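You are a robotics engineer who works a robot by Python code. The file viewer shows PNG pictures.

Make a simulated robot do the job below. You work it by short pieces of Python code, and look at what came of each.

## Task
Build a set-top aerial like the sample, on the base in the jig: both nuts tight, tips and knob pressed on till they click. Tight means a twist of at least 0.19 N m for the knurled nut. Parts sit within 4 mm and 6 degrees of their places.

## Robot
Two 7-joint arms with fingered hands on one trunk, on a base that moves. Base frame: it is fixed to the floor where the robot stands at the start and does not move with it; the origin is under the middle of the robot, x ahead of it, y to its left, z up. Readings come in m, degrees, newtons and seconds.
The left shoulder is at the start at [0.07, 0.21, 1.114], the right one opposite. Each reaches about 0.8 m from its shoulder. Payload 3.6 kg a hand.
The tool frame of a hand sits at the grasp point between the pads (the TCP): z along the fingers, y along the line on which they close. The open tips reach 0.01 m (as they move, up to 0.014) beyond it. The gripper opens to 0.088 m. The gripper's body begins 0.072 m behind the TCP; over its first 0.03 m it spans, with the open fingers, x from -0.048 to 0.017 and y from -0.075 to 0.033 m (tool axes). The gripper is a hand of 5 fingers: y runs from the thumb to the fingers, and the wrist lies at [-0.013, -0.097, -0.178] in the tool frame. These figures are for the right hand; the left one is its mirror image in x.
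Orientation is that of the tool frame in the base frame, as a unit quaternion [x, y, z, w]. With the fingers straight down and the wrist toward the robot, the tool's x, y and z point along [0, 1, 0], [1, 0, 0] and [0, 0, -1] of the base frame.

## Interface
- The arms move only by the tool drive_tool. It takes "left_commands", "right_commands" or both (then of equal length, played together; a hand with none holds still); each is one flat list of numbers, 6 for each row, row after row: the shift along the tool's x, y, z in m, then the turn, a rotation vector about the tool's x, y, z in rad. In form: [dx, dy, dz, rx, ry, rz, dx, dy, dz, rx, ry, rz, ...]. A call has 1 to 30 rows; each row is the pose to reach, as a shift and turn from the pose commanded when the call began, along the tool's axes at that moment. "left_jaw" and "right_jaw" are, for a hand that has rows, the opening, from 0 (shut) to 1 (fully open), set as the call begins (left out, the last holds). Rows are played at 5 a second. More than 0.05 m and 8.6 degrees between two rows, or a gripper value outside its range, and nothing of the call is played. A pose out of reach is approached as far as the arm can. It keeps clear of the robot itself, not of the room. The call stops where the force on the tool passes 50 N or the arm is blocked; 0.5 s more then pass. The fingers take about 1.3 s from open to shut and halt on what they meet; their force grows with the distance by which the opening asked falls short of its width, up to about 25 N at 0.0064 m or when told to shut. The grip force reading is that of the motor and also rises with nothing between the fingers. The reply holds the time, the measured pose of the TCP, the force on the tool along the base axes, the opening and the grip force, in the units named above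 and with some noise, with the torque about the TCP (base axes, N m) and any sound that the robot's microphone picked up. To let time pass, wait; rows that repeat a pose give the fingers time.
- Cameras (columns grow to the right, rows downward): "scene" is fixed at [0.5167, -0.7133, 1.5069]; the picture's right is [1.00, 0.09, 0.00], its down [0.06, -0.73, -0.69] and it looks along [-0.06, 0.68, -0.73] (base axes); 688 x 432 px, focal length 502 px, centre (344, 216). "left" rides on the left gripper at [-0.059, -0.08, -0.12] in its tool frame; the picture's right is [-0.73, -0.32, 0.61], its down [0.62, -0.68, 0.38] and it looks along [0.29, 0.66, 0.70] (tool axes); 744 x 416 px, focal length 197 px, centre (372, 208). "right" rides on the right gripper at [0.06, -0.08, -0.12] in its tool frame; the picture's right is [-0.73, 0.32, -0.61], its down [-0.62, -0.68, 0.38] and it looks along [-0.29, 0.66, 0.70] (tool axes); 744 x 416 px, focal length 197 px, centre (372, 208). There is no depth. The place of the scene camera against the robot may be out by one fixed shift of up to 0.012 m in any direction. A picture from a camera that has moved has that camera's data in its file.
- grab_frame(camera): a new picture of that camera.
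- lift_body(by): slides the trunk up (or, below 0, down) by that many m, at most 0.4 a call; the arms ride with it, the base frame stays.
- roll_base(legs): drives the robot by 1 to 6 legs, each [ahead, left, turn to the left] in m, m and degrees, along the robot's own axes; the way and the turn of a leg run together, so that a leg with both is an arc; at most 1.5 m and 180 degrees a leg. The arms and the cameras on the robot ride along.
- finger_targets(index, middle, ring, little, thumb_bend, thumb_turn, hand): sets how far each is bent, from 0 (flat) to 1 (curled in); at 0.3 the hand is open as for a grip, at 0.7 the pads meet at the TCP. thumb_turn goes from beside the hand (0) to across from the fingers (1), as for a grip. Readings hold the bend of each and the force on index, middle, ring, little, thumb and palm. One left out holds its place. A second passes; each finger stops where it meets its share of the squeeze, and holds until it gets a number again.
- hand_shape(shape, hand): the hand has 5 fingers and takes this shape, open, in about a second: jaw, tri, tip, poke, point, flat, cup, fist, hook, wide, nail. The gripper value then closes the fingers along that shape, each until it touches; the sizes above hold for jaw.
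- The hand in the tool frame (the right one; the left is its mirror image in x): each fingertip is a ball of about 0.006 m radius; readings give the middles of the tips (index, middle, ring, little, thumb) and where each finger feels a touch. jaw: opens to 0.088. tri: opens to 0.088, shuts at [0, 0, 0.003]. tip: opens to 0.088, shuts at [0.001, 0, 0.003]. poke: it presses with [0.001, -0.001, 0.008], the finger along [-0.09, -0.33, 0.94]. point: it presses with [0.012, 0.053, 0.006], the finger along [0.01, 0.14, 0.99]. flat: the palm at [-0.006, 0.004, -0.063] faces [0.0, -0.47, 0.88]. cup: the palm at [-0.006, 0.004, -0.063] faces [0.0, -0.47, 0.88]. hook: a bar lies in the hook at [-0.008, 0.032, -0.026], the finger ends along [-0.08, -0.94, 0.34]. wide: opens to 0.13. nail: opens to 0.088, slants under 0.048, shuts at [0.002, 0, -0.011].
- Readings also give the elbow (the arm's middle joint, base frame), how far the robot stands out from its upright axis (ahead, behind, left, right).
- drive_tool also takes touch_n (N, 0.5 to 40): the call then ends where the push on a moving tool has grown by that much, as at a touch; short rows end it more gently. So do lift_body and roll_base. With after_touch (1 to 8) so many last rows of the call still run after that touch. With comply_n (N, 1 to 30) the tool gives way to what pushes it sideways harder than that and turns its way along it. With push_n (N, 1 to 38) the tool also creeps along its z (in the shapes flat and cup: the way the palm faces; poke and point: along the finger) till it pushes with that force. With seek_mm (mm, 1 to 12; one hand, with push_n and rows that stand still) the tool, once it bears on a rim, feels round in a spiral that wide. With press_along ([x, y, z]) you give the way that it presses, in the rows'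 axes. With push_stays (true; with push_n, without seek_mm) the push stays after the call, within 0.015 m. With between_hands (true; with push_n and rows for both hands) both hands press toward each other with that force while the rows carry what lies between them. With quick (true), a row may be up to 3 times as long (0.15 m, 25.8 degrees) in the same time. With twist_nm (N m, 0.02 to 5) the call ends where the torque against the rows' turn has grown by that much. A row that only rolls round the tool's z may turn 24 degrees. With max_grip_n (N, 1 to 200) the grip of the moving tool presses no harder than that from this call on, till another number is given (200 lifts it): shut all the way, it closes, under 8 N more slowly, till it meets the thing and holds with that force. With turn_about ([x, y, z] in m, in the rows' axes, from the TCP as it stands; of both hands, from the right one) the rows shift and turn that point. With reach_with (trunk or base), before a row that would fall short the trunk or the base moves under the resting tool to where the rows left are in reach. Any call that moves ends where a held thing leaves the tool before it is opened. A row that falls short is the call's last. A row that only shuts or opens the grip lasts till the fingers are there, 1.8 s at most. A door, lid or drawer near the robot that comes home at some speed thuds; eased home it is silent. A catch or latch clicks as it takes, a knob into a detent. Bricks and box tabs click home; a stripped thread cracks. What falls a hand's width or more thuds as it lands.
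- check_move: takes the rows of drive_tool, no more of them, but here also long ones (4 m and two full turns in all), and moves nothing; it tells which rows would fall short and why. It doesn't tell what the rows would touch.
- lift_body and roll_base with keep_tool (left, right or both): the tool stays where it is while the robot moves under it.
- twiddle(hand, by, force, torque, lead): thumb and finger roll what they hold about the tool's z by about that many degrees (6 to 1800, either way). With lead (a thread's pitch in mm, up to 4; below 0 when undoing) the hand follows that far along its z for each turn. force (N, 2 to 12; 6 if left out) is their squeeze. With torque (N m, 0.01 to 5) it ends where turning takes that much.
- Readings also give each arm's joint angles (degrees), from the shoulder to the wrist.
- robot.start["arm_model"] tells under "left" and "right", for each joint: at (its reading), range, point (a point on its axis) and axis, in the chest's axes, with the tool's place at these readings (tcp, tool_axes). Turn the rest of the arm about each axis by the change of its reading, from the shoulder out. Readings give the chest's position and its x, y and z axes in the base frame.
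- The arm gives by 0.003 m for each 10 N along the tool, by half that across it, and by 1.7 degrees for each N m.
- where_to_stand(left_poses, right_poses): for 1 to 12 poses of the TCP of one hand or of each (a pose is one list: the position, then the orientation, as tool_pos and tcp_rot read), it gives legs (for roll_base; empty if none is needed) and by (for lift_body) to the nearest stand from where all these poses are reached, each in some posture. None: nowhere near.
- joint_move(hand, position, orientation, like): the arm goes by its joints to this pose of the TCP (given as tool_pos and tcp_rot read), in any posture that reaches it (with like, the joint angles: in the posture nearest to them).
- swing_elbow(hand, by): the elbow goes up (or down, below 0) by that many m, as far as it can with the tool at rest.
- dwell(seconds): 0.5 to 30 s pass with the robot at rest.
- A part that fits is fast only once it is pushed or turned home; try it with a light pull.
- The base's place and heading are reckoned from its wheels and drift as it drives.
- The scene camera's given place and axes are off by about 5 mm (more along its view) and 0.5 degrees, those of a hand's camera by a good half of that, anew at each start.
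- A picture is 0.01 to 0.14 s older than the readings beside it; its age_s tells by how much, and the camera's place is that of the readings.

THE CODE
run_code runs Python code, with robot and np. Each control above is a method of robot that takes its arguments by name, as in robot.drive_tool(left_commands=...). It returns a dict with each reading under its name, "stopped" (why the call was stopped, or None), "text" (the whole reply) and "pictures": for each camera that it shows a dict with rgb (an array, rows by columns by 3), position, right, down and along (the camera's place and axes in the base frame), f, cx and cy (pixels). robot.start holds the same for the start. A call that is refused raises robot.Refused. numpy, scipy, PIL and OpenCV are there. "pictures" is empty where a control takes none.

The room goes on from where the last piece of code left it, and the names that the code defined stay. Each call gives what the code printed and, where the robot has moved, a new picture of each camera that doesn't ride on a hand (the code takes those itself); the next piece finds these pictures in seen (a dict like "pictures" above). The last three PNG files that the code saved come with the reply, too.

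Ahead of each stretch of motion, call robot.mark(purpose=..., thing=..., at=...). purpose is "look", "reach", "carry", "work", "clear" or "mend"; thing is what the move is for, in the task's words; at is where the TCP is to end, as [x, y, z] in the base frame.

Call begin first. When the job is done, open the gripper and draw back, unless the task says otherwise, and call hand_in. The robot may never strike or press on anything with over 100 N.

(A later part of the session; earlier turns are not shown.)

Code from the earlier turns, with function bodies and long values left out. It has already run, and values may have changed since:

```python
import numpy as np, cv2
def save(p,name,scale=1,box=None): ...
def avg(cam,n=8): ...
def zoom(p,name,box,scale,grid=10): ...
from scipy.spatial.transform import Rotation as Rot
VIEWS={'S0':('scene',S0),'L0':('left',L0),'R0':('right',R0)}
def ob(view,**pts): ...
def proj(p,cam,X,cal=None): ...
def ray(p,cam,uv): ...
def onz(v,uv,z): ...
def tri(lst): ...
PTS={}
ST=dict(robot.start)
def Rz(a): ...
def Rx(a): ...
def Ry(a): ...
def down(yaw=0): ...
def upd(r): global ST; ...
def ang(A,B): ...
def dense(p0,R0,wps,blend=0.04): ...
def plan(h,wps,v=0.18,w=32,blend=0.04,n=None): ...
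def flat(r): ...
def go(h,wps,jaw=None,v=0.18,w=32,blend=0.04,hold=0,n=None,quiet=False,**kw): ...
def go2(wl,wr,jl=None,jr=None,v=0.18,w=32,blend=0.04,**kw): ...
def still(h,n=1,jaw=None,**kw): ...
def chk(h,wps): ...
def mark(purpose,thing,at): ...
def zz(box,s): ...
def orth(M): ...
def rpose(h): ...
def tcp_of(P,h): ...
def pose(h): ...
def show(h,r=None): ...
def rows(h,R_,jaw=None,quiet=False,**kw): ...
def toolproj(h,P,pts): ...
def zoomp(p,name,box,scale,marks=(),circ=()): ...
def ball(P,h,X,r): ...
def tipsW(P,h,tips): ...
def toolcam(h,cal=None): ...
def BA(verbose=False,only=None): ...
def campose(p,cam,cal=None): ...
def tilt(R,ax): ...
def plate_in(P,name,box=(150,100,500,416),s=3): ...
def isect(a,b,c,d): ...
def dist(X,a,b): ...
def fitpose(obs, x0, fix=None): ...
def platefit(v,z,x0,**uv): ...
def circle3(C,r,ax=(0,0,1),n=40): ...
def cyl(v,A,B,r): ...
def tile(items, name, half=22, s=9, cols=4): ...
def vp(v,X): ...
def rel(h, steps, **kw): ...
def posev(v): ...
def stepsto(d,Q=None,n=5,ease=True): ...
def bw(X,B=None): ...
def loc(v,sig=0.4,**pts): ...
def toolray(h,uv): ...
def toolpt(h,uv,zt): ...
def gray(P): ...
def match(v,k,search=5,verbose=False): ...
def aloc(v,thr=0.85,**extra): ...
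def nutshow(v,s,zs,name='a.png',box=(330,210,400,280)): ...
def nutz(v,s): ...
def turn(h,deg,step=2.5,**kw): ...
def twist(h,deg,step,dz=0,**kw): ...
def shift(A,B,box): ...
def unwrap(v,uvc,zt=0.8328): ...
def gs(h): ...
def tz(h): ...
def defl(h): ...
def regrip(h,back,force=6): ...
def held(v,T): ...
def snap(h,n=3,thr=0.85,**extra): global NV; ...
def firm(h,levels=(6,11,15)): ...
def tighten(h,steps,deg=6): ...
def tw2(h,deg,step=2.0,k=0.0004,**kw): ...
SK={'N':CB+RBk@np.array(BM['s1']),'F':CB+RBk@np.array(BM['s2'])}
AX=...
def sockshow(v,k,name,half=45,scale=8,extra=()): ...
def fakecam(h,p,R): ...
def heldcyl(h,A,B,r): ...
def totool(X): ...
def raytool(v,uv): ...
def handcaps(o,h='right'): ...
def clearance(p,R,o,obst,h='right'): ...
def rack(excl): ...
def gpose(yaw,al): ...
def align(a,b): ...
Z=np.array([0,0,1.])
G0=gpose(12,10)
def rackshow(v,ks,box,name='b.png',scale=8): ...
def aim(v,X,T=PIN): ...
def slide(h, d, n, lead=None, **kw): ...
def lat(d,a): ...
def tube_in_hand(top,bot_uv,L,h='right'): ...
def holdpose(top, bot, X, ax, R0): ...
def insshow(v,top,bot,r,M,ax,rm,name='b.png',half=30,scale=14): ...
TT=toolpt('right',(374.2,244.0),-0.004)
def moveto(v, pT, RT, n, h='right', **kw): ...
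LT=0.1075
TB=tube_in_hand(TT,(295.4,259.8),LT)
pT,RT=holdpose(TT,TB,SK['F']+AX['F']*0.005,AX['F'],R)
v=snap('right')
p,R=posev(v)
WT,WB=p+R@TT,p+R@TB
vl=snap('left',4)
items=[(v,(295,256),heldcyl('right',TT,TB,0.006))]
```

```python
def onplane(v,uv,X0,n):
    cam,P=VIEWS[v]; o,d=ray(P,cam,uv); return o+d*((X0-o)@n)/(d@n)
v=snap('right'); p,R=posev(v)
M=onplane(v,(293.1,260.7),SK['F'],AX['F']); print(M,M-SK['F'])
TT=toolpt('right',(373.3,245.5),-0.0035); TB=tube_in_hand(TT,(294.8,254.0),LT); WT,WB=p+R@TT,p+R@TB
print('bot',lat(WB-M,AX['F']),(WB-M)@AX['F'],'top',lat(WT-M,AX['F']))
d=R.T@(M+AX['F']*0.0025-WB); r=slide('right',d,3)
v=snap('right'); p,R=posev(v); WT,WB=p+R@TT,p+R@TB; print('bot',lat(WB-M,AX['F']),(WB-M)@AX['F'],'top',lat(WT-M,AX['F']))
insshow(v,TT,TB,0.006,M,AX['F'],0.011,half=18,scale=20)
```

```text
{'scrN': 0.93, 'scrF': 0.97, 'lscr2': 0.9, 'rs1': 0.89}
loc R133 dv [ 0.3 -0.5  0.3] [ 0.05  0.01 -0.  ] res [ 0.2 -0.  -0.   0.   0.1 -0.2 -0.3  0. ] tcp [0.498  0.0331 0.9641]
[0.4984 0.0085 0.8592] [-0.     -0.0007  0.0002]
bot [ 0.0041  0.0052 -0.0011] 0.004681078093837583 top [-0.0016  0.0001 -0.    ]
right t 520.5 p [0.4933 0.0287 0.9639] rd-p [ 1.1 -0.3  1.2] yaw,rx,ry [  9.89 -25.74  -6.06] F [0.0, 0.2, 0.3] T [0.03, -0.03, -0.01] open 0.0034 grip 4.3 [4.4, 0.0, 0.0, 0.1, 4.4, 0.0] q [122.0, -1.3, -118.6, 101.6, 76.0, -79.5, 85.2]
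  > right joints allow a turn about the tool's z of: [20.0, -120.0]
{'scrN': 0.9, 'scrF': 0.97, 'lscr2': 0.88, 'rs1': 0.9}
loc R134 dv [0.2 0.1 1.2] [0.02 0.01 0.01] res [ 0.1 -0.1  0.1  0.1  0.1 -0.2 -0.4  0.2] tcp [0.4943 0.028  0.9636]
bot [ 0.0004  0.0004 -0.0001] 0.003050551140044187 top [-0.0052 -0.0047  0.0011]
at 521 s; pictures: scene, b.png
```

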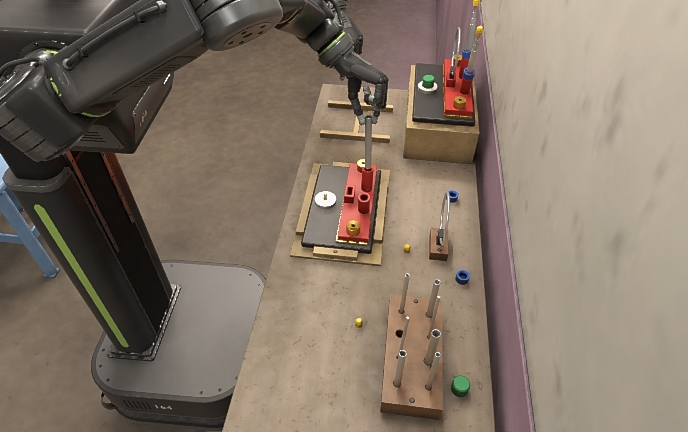

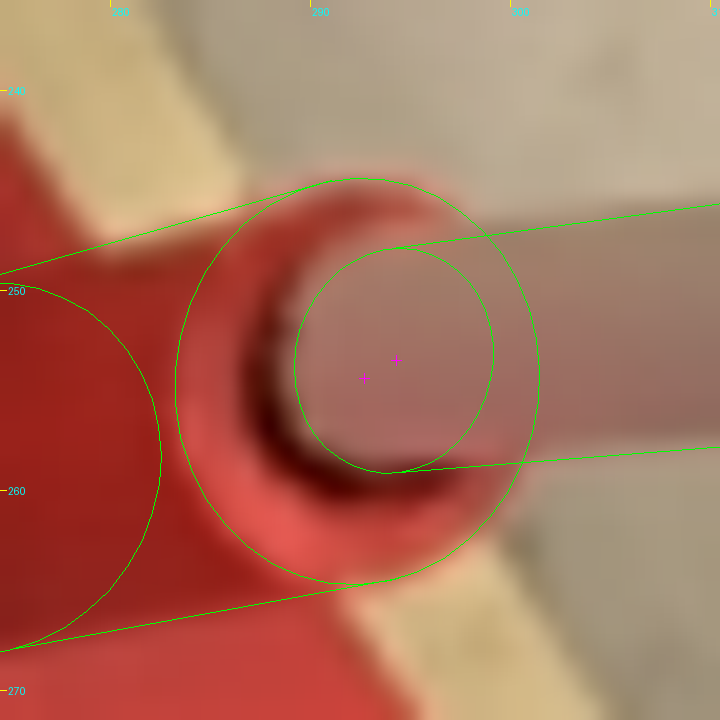

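```python
def feed(v,top,bot,M,ax,depths,enter=0.004,full=0.016,h='right',**kw):
    # depths: how deep the lower end is to be in each row; the top is brought onto the axis between 'enter' and 'full'
    p,R=posev(v); WT,WB=p+R@top,p+R@bot; h0=(WB-M)@ax; eb=lat(WB-M,ax); et=lat(WT-M,ax); out=[]
    for i,dp in enumerate(depths):
        u=np.clip((dp-enter)/(full-enter),0,1)
        out.append(list(R.T@(-ax*(h0+dp)-eb*(1-u)-et*u))+[0,0,0])
    return rows(h,out,**kw)
r=feed(v,TT,TB,M,AX['F'],[-0.001,0.002,0.005,0.009,0.013,0.017,0.021],touch_n=2.5); gs('right')
v=snap('right'); p,R=posev(v); WT=p+R@TT; print('top',lat(WT-M,AX['F']),(WT-M)@AX['F'])
zoomp(VIEWS[v][1],'b.png',(280,220,390,285),11,[],cyl(v,WT,M,0.006)+cyl(v,M,M-AX['F']*.04,0.011))
```

```text
right t 522.4 p [0.4999 0.0268 0.9388] rd-p [-0.6  0.9  0.4] yaw,rx,ry [  9.9  -25.9   -6.13] F [-0.1, 0.5, -0.3] T [-0.03, -0.01, -0.03] open 0.0024 grip 4.1 [4.1, 0.1, 0.1, 0.0, 4.1, 0.1] q [117.9, -1.7, -119.5, 100.5, 72.3, -79.7, 86.5]
  > right joints allow a turn about the tool's z of: [20.0, -120.0]
t 522.4 F [-0.1, 0.5, -0.3] mean [0.12, -0.49, -0.35] T [-0.03, -0.01, -0.03] open 0.0024 grip 4.1 [4.1, 0.1, 0.1, 0.0, 4.1, 0.1] [[-0.0002, 0.0074, 0.0043], [-0.0065, -0.0017, -0.0469], [0.0015, -0.0112, 0.0037]] [[0.0009, 0.0043, 0.0032], None, None, None, [0.0013, -0.008, 0.0033]]
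{'scrN': 0.89, 'scrF': 0.97, 'lscr2': 0.87, 'rs1': 0.86}
loc R135 dv [-0.7 -0.3 -0.4] [ 0.01 -0.06  0.04] res [ 0.1 -0.  -0.1 -0.   0.1 -0.3 -0.5  0.3] tcp [0.4995 0.0275 0.9382]
top [ 0.0002 -0.      0.    ] 0.08544324781385321
at 523 s; pictures: scene, b.png
```

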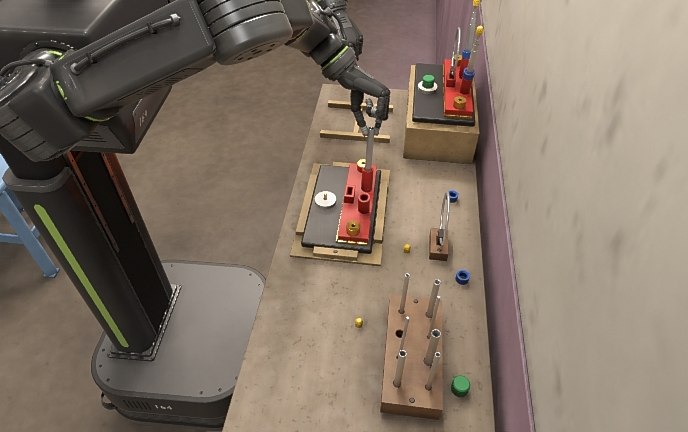

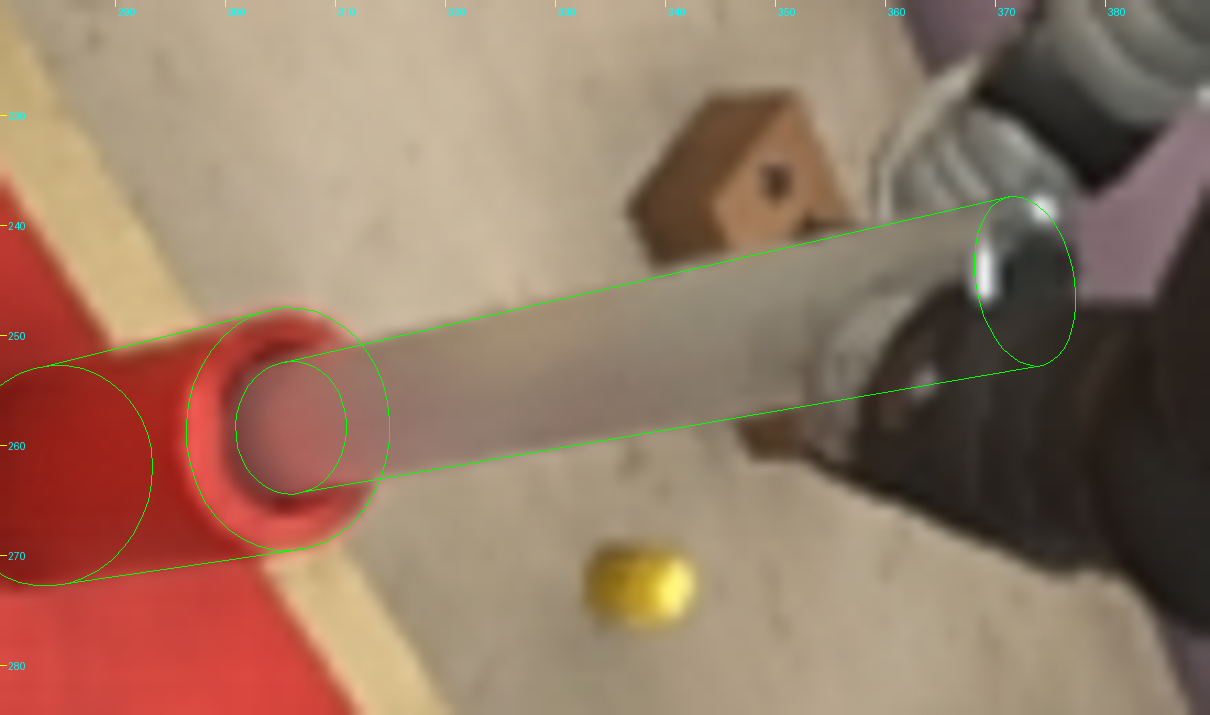

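```python
a=R.T@(-AX['F'])
r=rows('right',[list(a*k)+[0,0,0] for k in (0.005,0.010,0.014,0.017,0.020)],touch_n=2.5); gs('right')
v=snap('right'); p,R=posev(v); WT=p+R@TT; print('top',lat(WT-M,AX['F']),(WT-M)@AX['F'])
zoomp(VIEWS[v][1],'b.png',(280,220,390,285),11,[],cyl(v,M+AX['F']*0.0685,M,0.006)+cyl(v,M,M-AX['F']*.04,0.011))
```

```text
right t 524.3 p [0.4989 0.0249 0.9231] rd-p [ 0.6 -0.4  0.8] yaw,rx,ry [  9.91 -25.76  -6.06] F [-0.2, 0.1, -1.1] T [-0.01, 0.03, -0.02] open 0.0025 grip 4.4 [3.1, 0.0, 0.1, 0.0, 3.0, 0.0] q [115.3, -1.1, -119.6, 101.1, 69.6, -80.6, 87.6]
STOPPED stopped in row 5 (right hand): the force on the tool changed by as much as was asked; the commanded pose now lies on the row's line, as far along as the tool got
  > right joints allow a turn about the tool's z of: [20.0, -120.0]
  > stopped in row 5 (right hand): the force on the tool changed by as much as was asked; the commanded pose now lies on the row's line, as far along as the tool got
t 524.3 F [-0.2, 0.1, -1.1] mean [0.12, -0.49, -0.35] T [-0.01, 0.03, -0.02] open 0.0025 grip 4.4 [3.1, 0.0, 0.1, 0.0, 3.0, 0.0] [[0.0014, 0.0045, 0.0043], [-0.0065, -0.0017, -0.0469], [0.0012, -0.0102, 0.0018]] [[0.0013, 0.0036, 0.0037], None, None, None, [0.0002, -0.0083, 0.0017]]
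{'scrN': 0.89, 'scrF': 0.98, 'lscr2': 0.91, 'rs1': 0.91}
loc R136 dv [-0.2  0.7  0.4] [-0.01 -0.02 -0.  ] res [ 0.2 -0.2 -0.   0.1  0.   0.1 -0.3  0.2] tcp [0.4988 0.0242 0.9226]
top [-0.0004 -0.      0.    ] 0.06951311260223765
at 525 s; pictures: scene, b.png
```

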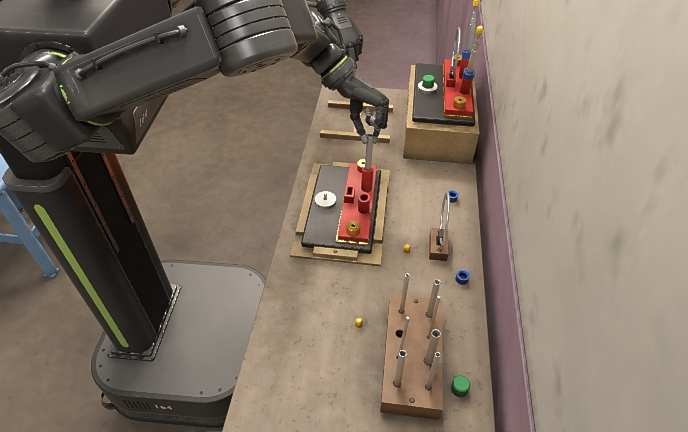

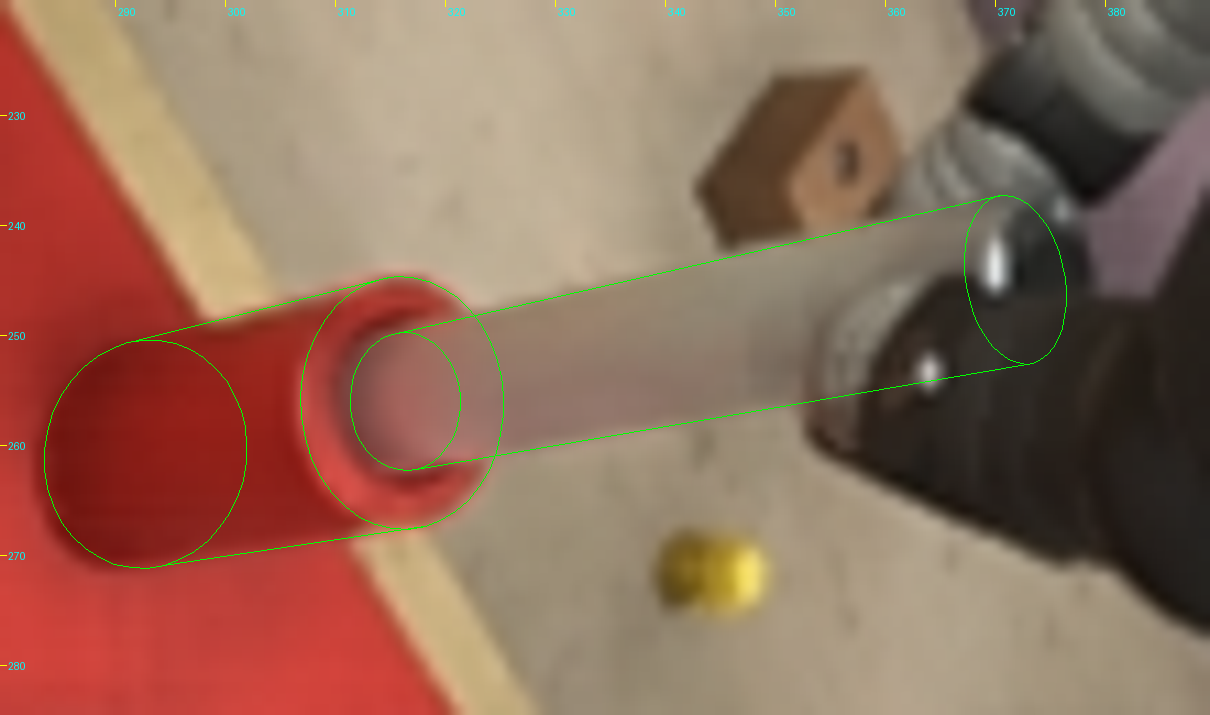

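```python
mark('clear','thickest tube',M+AX['F']*0.105)
a=R.T@(AX['F'])
r=rows('right',[[0]*6]*2+[list(a*k)+[0,0,0] for k in (0.004,0.016,0.030,0.038)],jaw=0.022/0.088); gs('right')
v=snap('right'); p,R=posev(v)
zoomp(VIEWS[v][1],'b.png',(270,225,370,285),12,[],cyl(v,M+AX['F']*0.0695,M,0.006)+cyl(v,M,M-AX['F']*.04,0.011))
VIEWS['S']=('scene',avg('scene',4)); vl=snap('left',4); X=M+AX['F']*0.0695
tile([(vv,vp(vv,X),cyl(vv,X,M,0.006)) for vv in (v,vl,'S')],'a.png',half=12,s=18)
```

```text
right t 528.2 p [0.4994 0.0332 0.9598] rd-p [ 0.2 -0.3  0.9] yaw,rx,ry [  9.81 -25.82  -6.  ] F [0.7, -0.1, -0.5] T [-0.01, -0.01, 0.0] open 0.0182 grip 0.0 [0.0, 0.0, 0.1, 0.1, 0.1, 0.0] q [119.5, -1.3, -117.2, 99.7, 74.4, -81.0, 84.1]
  > right joints allow a turn about the tool's z of: [20.0, -120.0]
t 528.2 F [0.7, -0.1, -0.5] mean [0.12, -0.49, -0.35] T [-0.01, -0.01, 0.0] open 0.0182 grip 0.0 [0.0, 0.0, 0.1, 0.1, 0.1, 0.0] [[-0.0005, 0.0162, 0.0046], [-0.0067, -0.0038, -0.0395], [-0.0002, -0.0179, 0.0026]] [[0.0013, 0.0036, 0.0037], None, None, None, [0.0002, -0.0083, 0.0017]]
{'scrN': 0.91, 'scrF': 0.97, 'lscr': 0.89, 'lscr2': 0.93, 'rs1': 0.92}
loc R137 dv [-0.2  0.8  0.8] [ 0.02 -0.04 -0.03] res [ 0.2 -0.   0.1  0.2 -0.2 -0.3  0.   0.1 -0.3  0. ] tcp [0.4995 0.0323 0.959 ]
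{'scrF': 0.89, 'rs1': 0.88}
loc L138 dv [0.1 0.2 0.1] [-0.02  0.01  0.01] res [-0.   0.   0.1  0. ] tcp [0.4197 0.261  0.92  ]
at 528 s; pictures: scene, b.png, a.png
```

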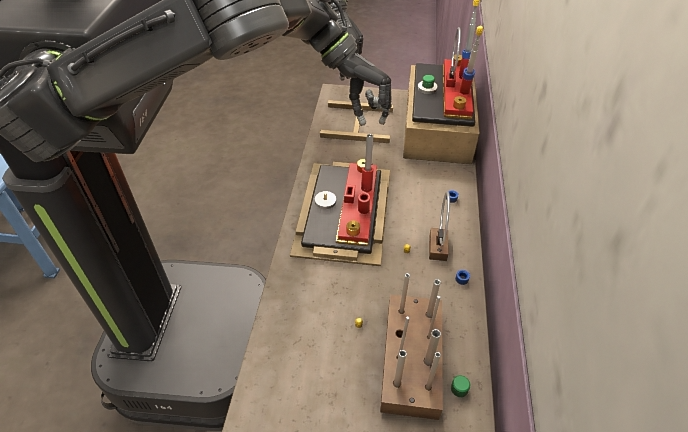

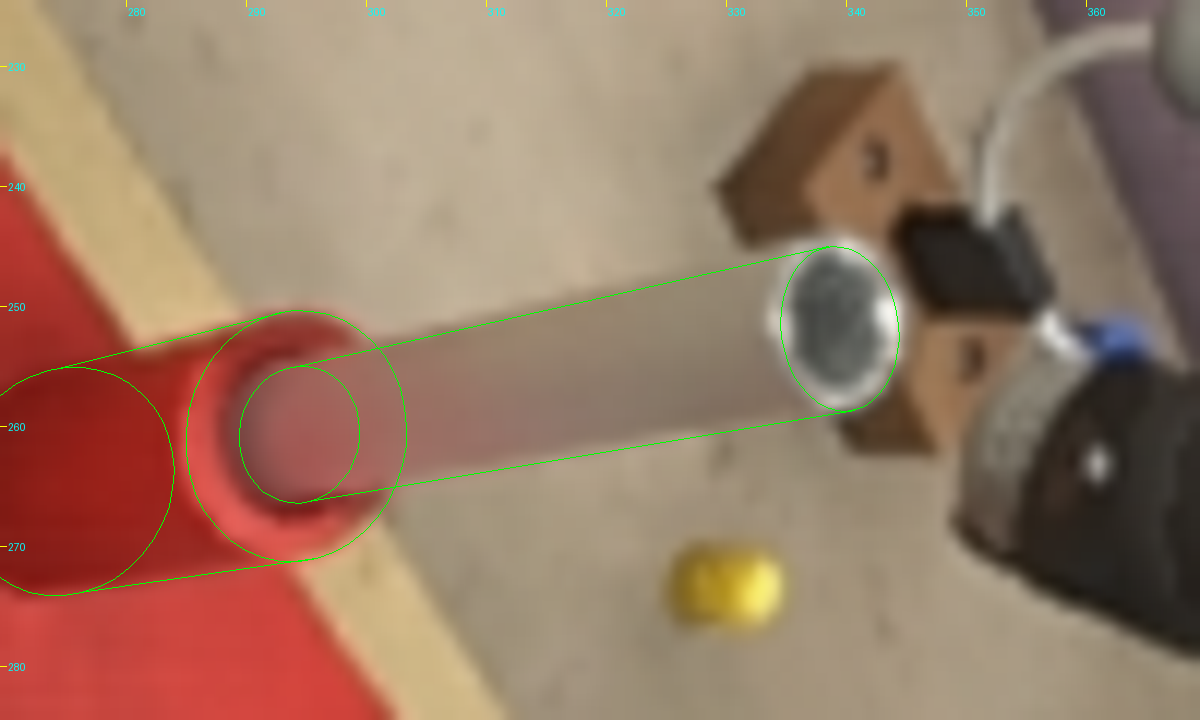

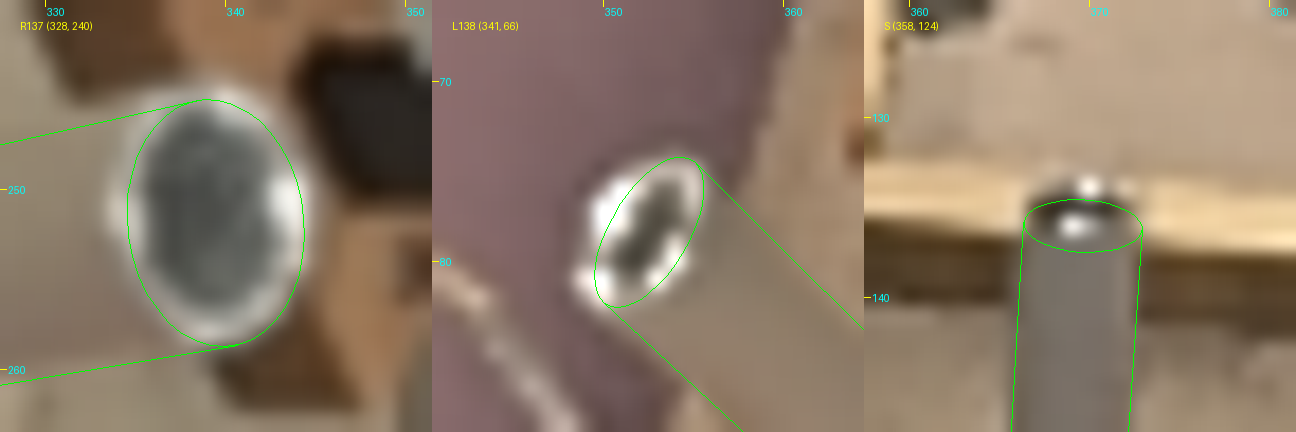

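```python
MF=[M.copy(),tri([(v,(339.7,252.1)),(vl,(352.7,78.7)),('S',(370.1,135.6))])]; print(MF[1],lat(MF[1]-M,AX['F']),(MF[1]-M)@AX['F'])
SK['F']=M.copy()
G=PTS['G']; mark('reach','second tube',G-[0,0,0.006])
r=go('right',[(np.array([0.515,-0.10,0.985]),gpose(11,17)),(np.array([0.555,-0.35,0.975]),G0),(np.array([G[0],G[1],0.94]),G0)],v=0.22)
v=snap('right'); p,R=posev(v)
rackshow(v,'ABDEFGH',(290,170,410,290)); print(aim(v,G-[0,0,0.009]))
```

```text
[0.4985 0.0243 0.9281] [-0.0006  0.0011 -0.0002] 0.07066377831445014
right t 532.0 p [ 0.5641 -0.3937  0.9404] rd-p [0.3 1.3 1.6] yaw,rx,ry [12.27 -9.85 -1.9 ] F [-0.3, 1.4, -0.9] T [0.01, 0.0, 0.01] open 0.0182 grip 0.0 [0.0, 0.0, 0.0, 0.1, 0.0, 0.0] q [117.1, 70.3, -122.5, 98.3, 76.9, -48.9, 18.7]
  > right joints allow a turn about the tool's z of: [80.0, -80.0]
{'lscr': 0.94, 'rs1': 0.91, 'rs2': 0.89}
loc R139 dv [0.2 0.2 0.7] [0.01 0.   0.04] res [-0.2 -0.2  1.   0.2 -0.6 -0. ] tcp [ 0.5646 -0.3941  0.9401]
[ 0.0113 -0.0007  0.0435]
at 532 s; pictures: scene, b.png
```

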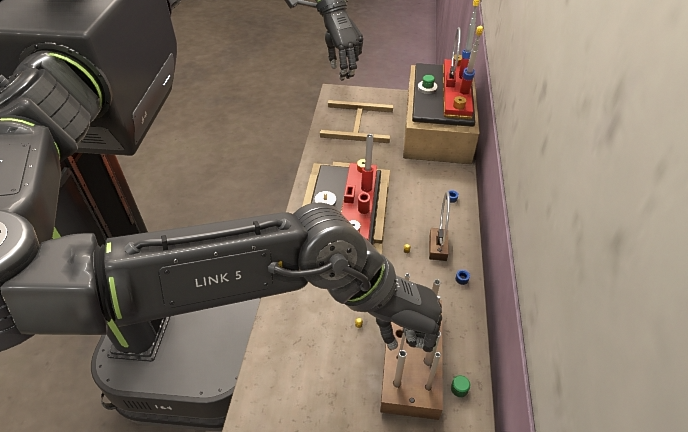

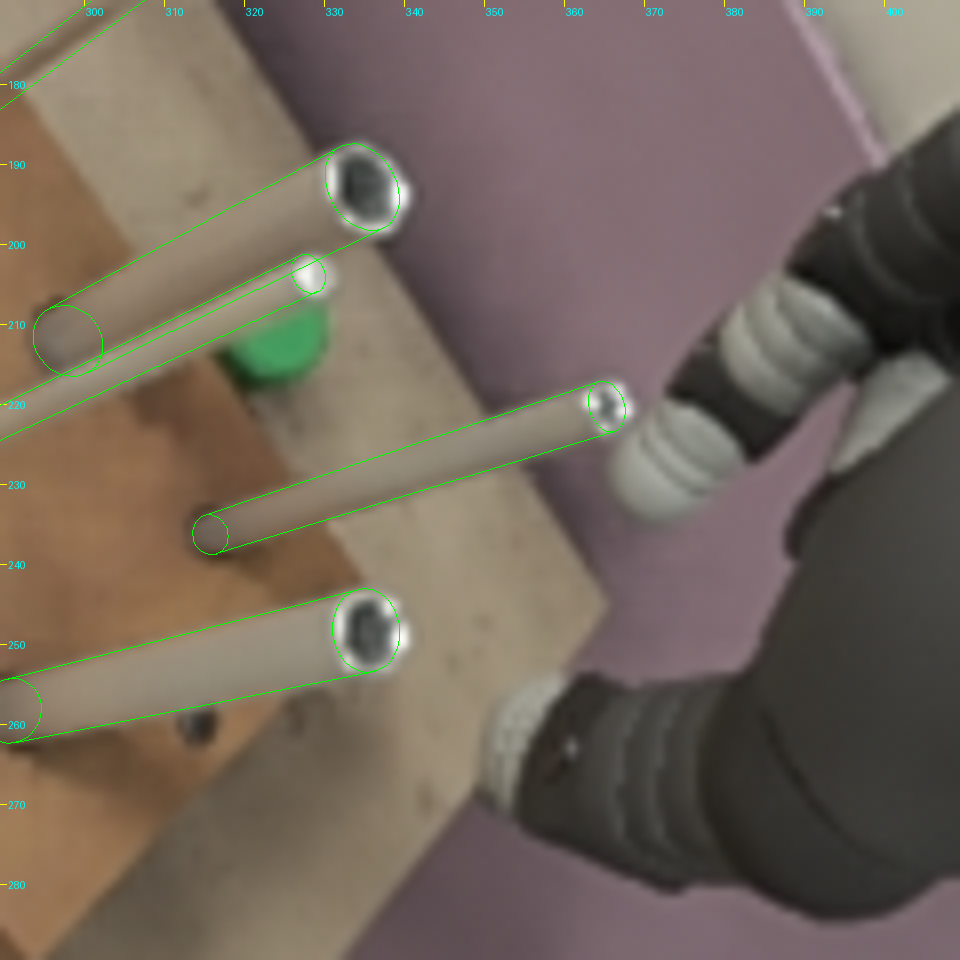

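```python
PIN=np.array([-0.0004,0.0005,0.003])
d=aim(v,G-[0,0,0.009]); up=R.T@Z
r=slide('right',d,6,lat(d,up))
v=snap('right'); p,R=posev(v); e=aim(v,G-[0,0,0.009]); print(e)
rackshow(v,'G',(330,205,410,285),scale=10)
```

```text
right t 533.5 p [ 0.5624 -0.3894  0.8957] rd-p [-0.1  0.6  0.9] yaw,rx,ry [12.19 -9.79 -1.75] F [-0.1, -0.1, 0.2] T [-0.04, 0.02, 0.0] open 0.0182 grip 0.0 [0.0, 0.1, 0.0, 0.1, 0.0, 0.1] q [111.2, 69.6, -123.4, 98.6, 71.2, -43.5, 23.6]
  > right joints allow a turn about the tool's z of: [90.0, -80.0]
{'lscr': 0.88, 'rs1': 0.94}
loc R140 dv [ 0.6 -0.1  0.3] [ 0.01  0.02 -0.01] res [-0.2  0.1  0.2 -0.1] tcp [ 0.5631 -0.3896  0.896 ]
[-0.001  -0.0003  0.0009]
at 533 s; pictures: scene, b.png
```

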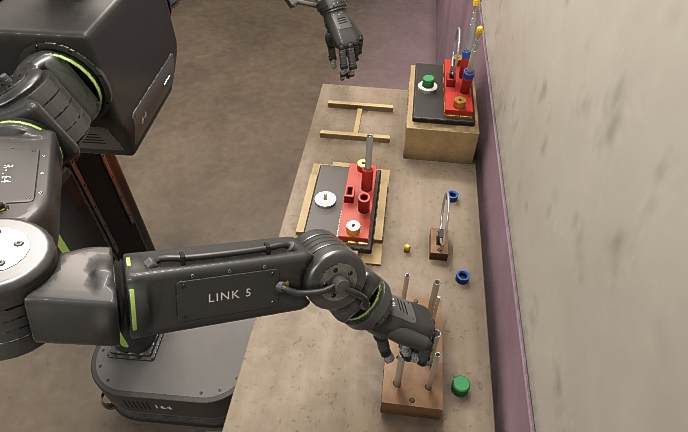

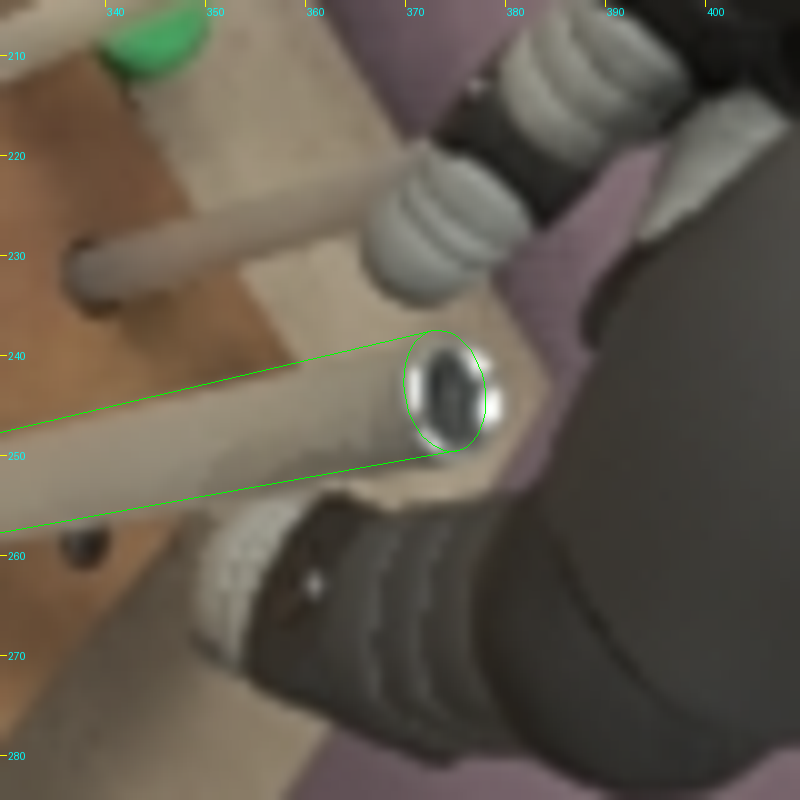

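```python
ST.pop('right_touch',None)
e=[-0.0015,-0.0004,0.0008,0,0,0]
r=rows('right',[e]*5,jaw=0,max_grip_n=2.5,quiet=True); gs('right')
v=snap('right'); p,R=posev(v); rackshow(v,'G',(330,205,410,285),'a.png',scale=9)
ff=ST['right_finger forces']
if ff[0]>1.2 and ff[4]>1.2:
    mark('carry','second tube',MF[1]+AX['F']*0.008)
    r=slide('right',R.T@Z*0.045,6); gs('right')
    v=snap('right'); p,R=posev(v); zoom(VIEWS[v][1],'b.png',(280,215,400,285),10)
```

```text
t 534.6 F [0.2, -0.6, -0.1] mean [0.18, 0.04, 0.09] T [-0.01, -0.01, 0.0] open 0.0063 grip 2.6 [2.6, 0.0, 0.0, 0.0, 2.6, 0.0] [[0.0013, 0.008, 0.0041], [-0.0066, -0.0029, -0.0419], [0.0, -0.0106, 0.0031]] [[0.0007, 0.0042, 0.0034], None, None, None, [-0.0006, -0.0064, 0.0015]]
{'lscr': 0.91, 'rs1': 0.94}
loc R141 dv [ 0.9 -0.3  0.6] [-0.    0.04  0.  ] res [-0.1  0.1  0.2 -0.1] tcp [ 0.5635 -0.391   0.8948]
right t 536.2 p [ 0.5636 -0.3909  0.9391] rd-p [0.2 0.1 1.2] yaw,rx,ry [12.32 -9.8  -1.88] F [0.4, -0.3, 0.3] T [0.01, -0.02, -0.01] open 0.0053 grip 2.2 [2.4, 0.1, 0.1, 0.0, 2.3, 0.0] q [115.0, 70.6, -120.1, 98.9, 75.8, -49.6, 19.3]
  > right joints allow a turn about the tool's z of: [80.0, -80.0]
t 536.2 F [0.4, -0.3, 0.3] mean [0.18, 0.04, 0.09] T [0.01, -0.02, -0.01] open 0.0053 grip 2.2 [2.4, 0.1, 0.1, 0.0, 2.3, 0.0] [[0.0013, 0.008, 0.0041], [-0.0065, -0.0027, -0.0433], [0.0, -0.0106, 0.0031]] [[0.0003, 0.0039, 0.0042], None, None, None, [0.0005, -0.0061, 0.0027]]
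{'lscr': 0.91, 'rs1': 0.93}
loc R142 dv [0.1 0.2 0.3] [-0.01  0.01 -0.02] res [-0.1  0.1  0.1 -0. ] tcp [ 0.5637 -0.3912  0.9389]
at 536 s; pictures: scene, a.png, b.png
```

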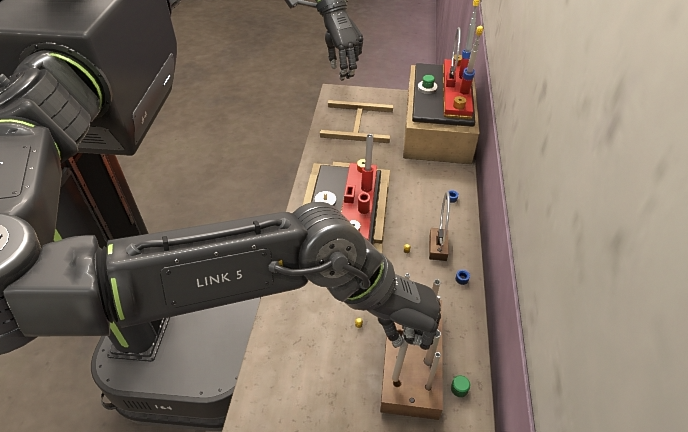

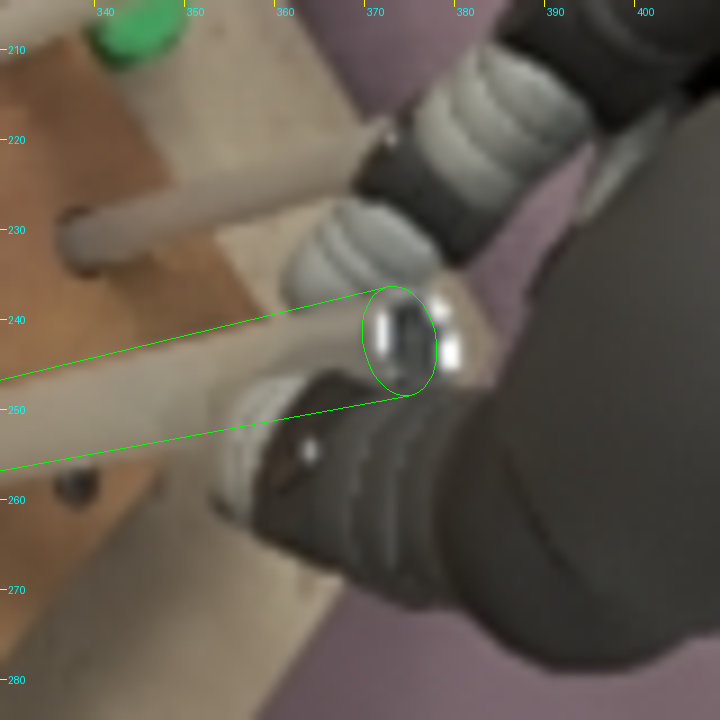

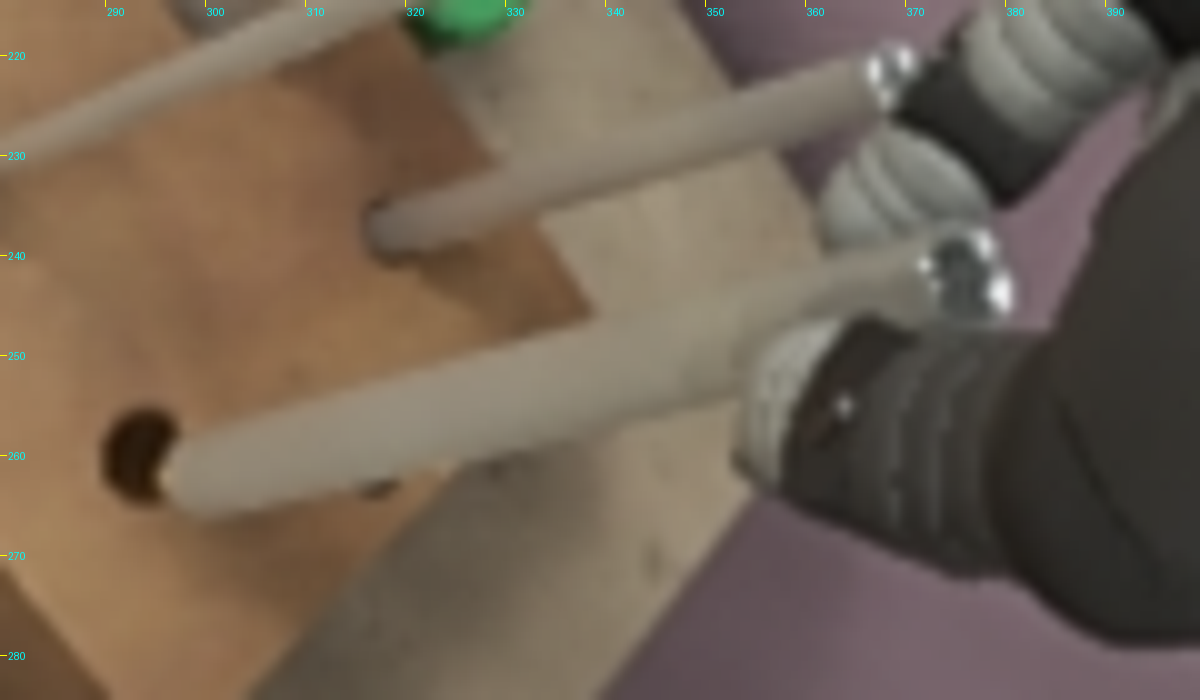

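```python
LT=0.1155; rT=0.0047; ax=AX['F']; M=MF[1]
TT=toolpt('right',(376.1,242.6),-0.0065); TB=tube_in_hand(TT,(300.3,262.3),LT); print(TT,TB)
pT,RT=holdpose(TT,TB,M+ax*0.008,ax,align(Z,ax)@gpose(4,10)); print(pT)
r=go('right',[(np.array([0.53,-0.38,0.975]),G0),(np.array([0.505,-0.12,1.06]),gpose(8,16)),(pT+ax*0.018,RT),(pT,RT)],v=0.18); gs('right')
def look3(top,bot,r_,M,ax,rm,half=16):
    global v,vl,p,R
    v=snap('right',4); p,R=posev(v); WT,WB=p+R@top,p+R@bot
    print('bot',np.round(lat(WB-M,ax)*1000,1),round((WB-M)@ax*1000,1),'top',np.round(lat(WT-M,ax)*1000,1))
    VIEWS['S']=('scene',avg('scene',4)); VIEWS['Lp']=('left',avg('left',4)); vl='Lp'; VIEWS['Lp'][1]['dv']=LDV
    it=[(vv,vp(vv,M+ax*0.003),cyl(vv,WT,WB,r_)+cyl(vv,M,M-ax*.03,rm)) for vv in (v,vl,'S')]+[(v,vp(v,WT),cyl(v,WT,WB,r_))]
    tile(it,'a.png',half=half,s=448//(2*half),cols=4)
    tile([(a_,b_,[]) for a_,b_,c_ in it],'b.png',half=half,s=448//(2*half),cols=4)
LDV=VIEWS['L138'][1]['dv']
look3(TT,TB,rT,M,ax,0.006)
```

```text
[-0.0029  0.0015 -0.0065] [ 0.0165 -0.0029  0.1073]
[0.4982 0.0501 1.0417]
right t 540.8 p [0.4977 0.0492 1.0432] rd-p [-0.1  1.5  1.1] yaw,rx,ry [  4.53 -21.32  -2.41] F [0.2, 0.5, -0.5] T [0.0, 0.02, 0.01] open 0.005 grip 2.0 [2.2, 0.0, 0.0, 0.1, 2.3, 0.0] q [129.9, -1.8, -113.6, 92.9, 89.0, -80.6, 78.5]
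  > right joints allow a turn about the tool's z of: [20.0, -110.0]
t 540.8 F [0.2, 0.5, -0.5] mean [0.18, 0.04, 0.09] T [0.0, 0.02, 0.01] open 0.005 grip 2.0 [2.2, 0.0, 0.0, 0.1, 2.3, 0.0] [[0.0013, 0.008, 0.0041], [-0.0065, -0.0027, -0.0433], [0.0, -0.0106, 0.0031]] [[0.0005, 0.0043, 0.004], None, None, None, [-0.0005, -0.0062, 0.0026]]
{'scrF': 0.95, 'lscr2': 0.87, 'rs1': 0.94}
loc R143 dv [-0.8 -0.8 -0.6] [ 0.03 -0.06  0.05] res [-0.1 -0.1  0.1 -0.2 -0.1  0.1] tcp [0.4975 0.0506 1.0428]
bot [-0.8  0.7 -0.1] 9.2 top [-0.7  0.3 -0. ]
at 541 s; pictures: scene, a.png, b.png
```

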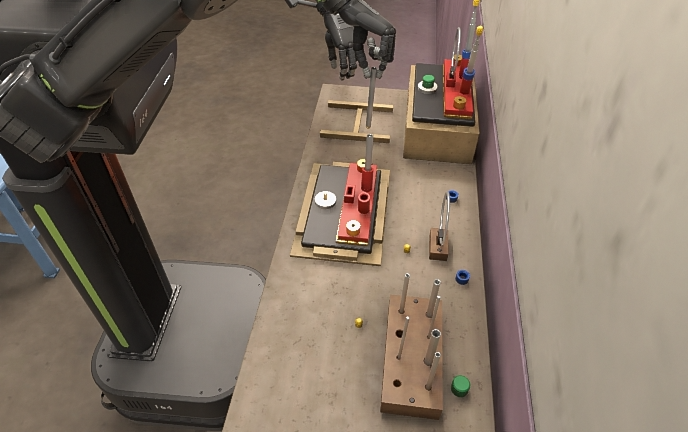

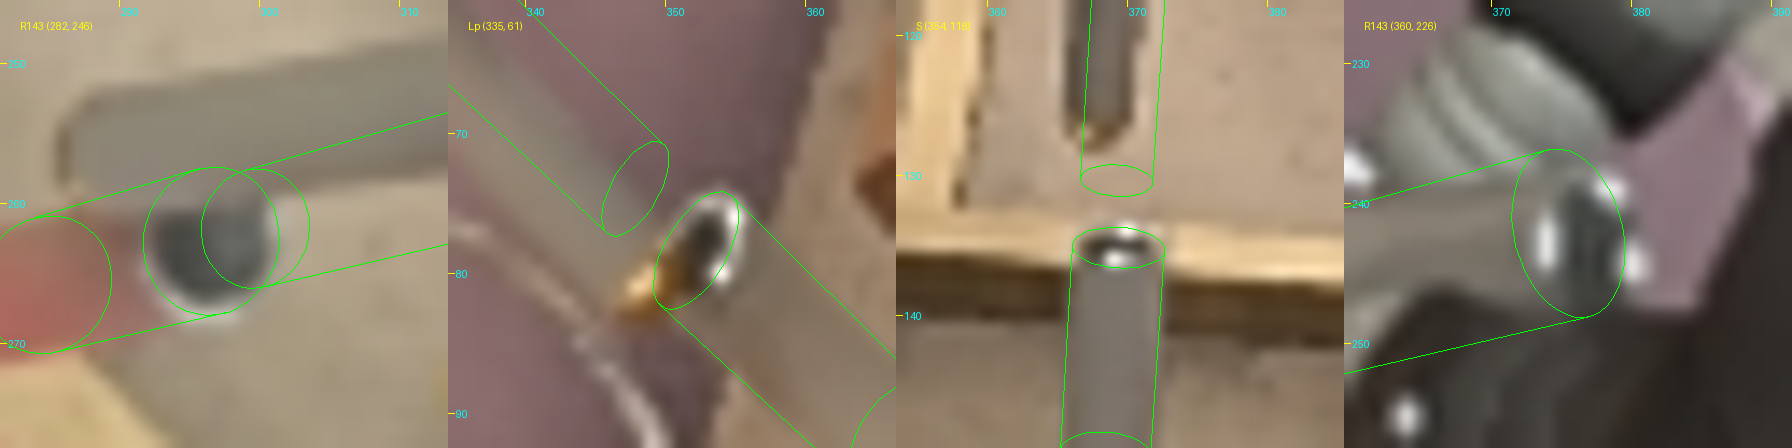

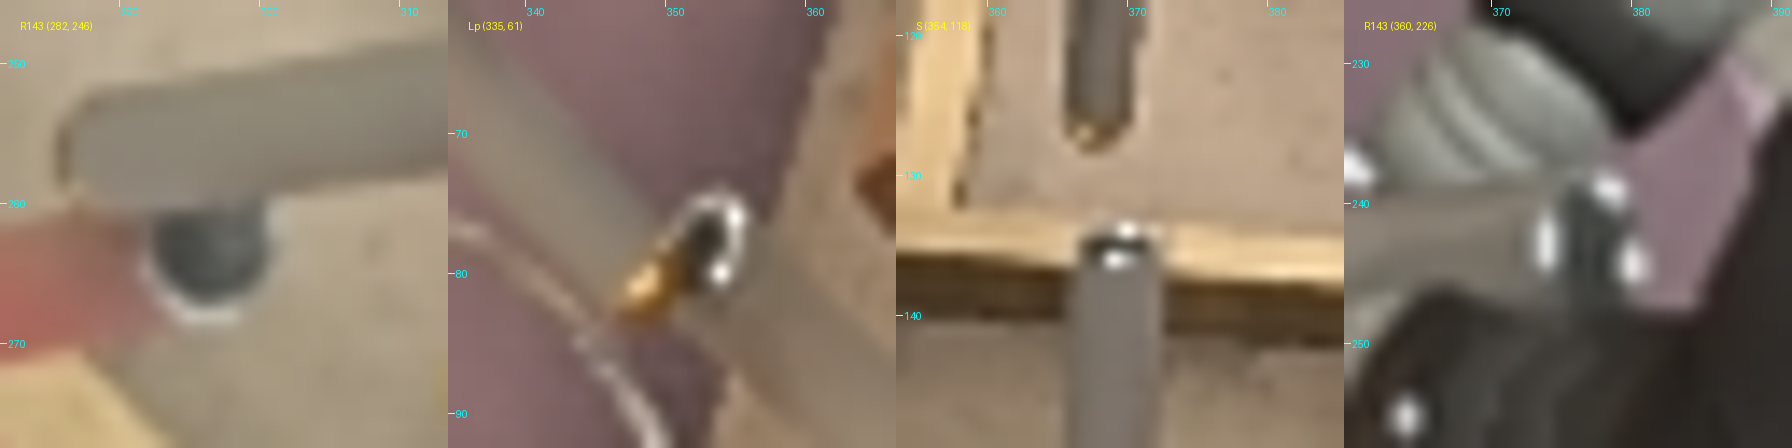

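```python
TT=toolpt('right',(377.0,243.2),-0.0068); WT=p+R@TT
X=tri([(v,(290.2,256.9)),('Lp',(348.5,80.6)),('S',(368.4,126.9))]); print(X,np.linalg.norm(X-WT),[np.round(vp(a,X),1) for a in (v,'Lp','S')])
TB=tube_in_hand(TT,(290.2,256.9),LT); print(p+R@TB)
look3(TT,TB,rT,M,ax,0.006)
```

```text
[0.4945 0.0404 0.9357] 0.11528810745917879 [array([290.4, 256.8]), array([348.7,  80.7]), array([368.4, 126.8])]
[0.4944 0.0404 0.9355]
{'scrF': 0.95, 'lscr2': 0.86, 'rs1': 0.94}
loc R144 dv [-0.8 -0.8 -0.6] [ 0.03 -0.06  0.05] res [-0.1 -0.1  0.1 -0.2 -0.1  0.1] tcp [0.4975 0.0506 1.0428]
bot [-4.2 14.  -2.9] 10.6 top [-0.8 -0.4  0.1]
at 541 s; pictures: a.png, b.png
```

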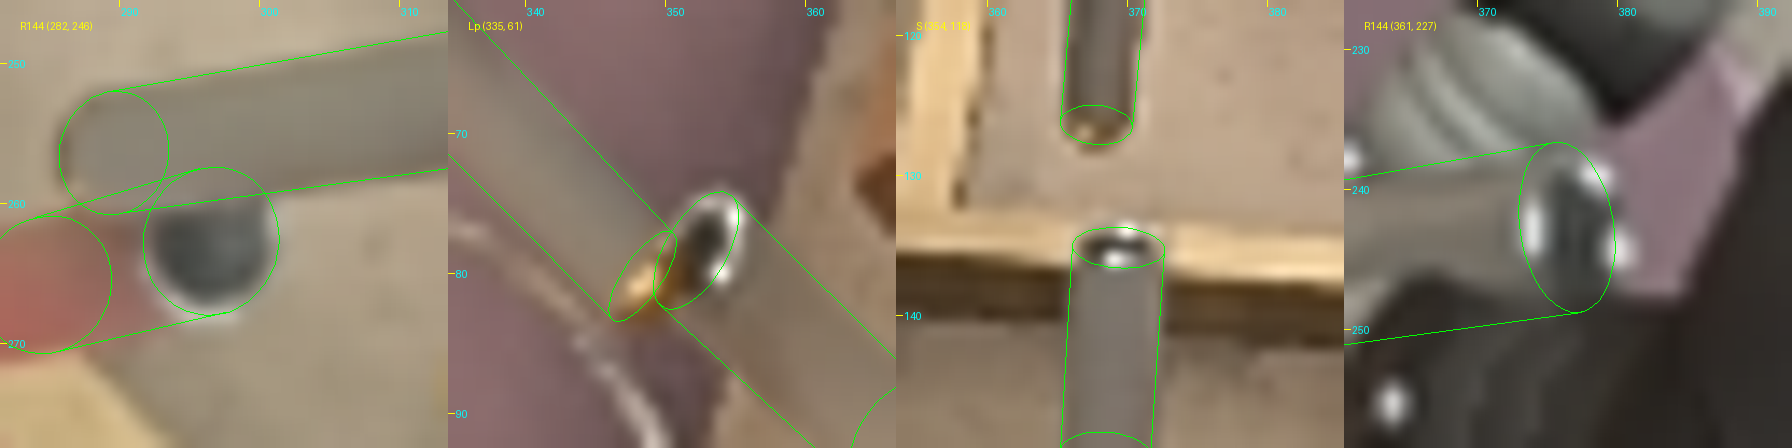

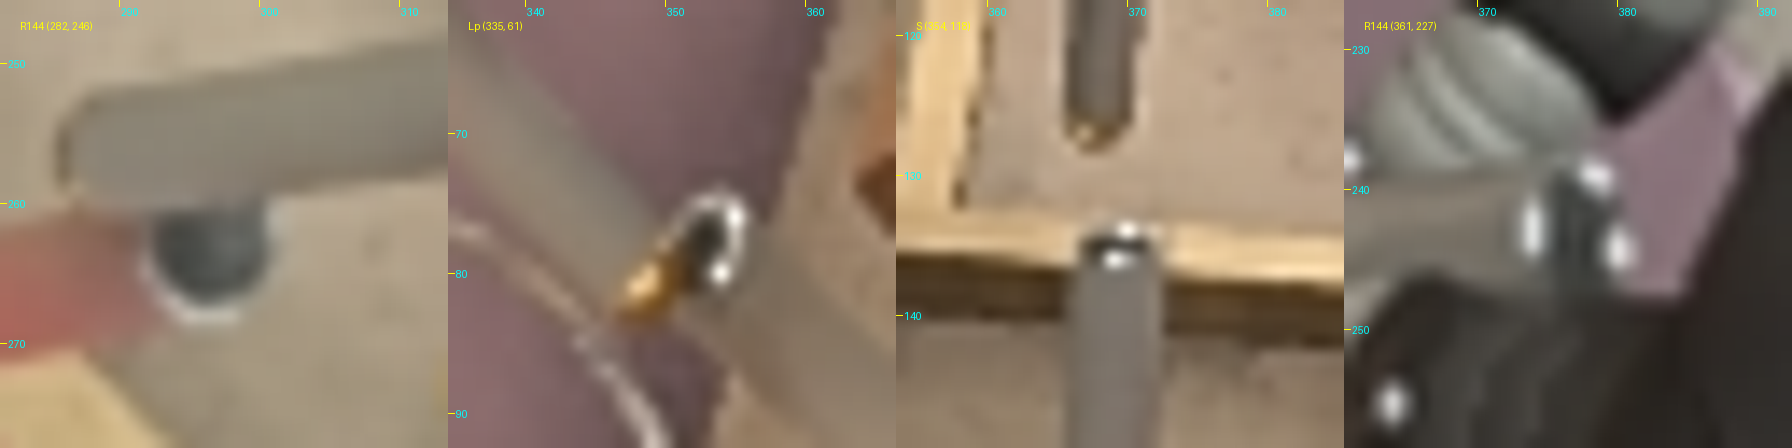

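```python
WB=p+R@TB; d=R.T@(M+ax*0.0048-WB); r=slide('right',d,4,lat(d,R.T@ax)*0.5)
look3(TT,TB,rT,M,ax,0.006)
```

```text
right t 541.9 p [0.5017 0.0342 1.0401] rd-p [0.4 1.3 0.3] yaw,rx,ry [  4.57 -21.31  -2.44] F [0.7, 0.4, -0.2] T [-0.04, -0.01, -0.04] open 0.005 grip 2.2 [2.4, 0.0, 0.0, 0.0, 2.3, 0.0] q [133.5, -1.3, -118.7, 95.1, 91.7, -75.2, 78.6]
  > right joints allow a turn about the tool's z of: [20.0, -110.0]
{'scrF': 0.96, 'lscr2': 0.92, 'rs1': 0.93}
loc R145 dv [-0.8 -0.3 -0.1] [ 0.01 -0.06  0.04] res [-0.  -0.1 -0.1  0.1 -0.2 -0. ] tcp [0.5015 0.035  1.0393]
bot [-0.1 -0.3  0.1] 3.9 top [  3.2 -14.7   3.1]
at 542 s; pictures: scene, a.png, b.png
```

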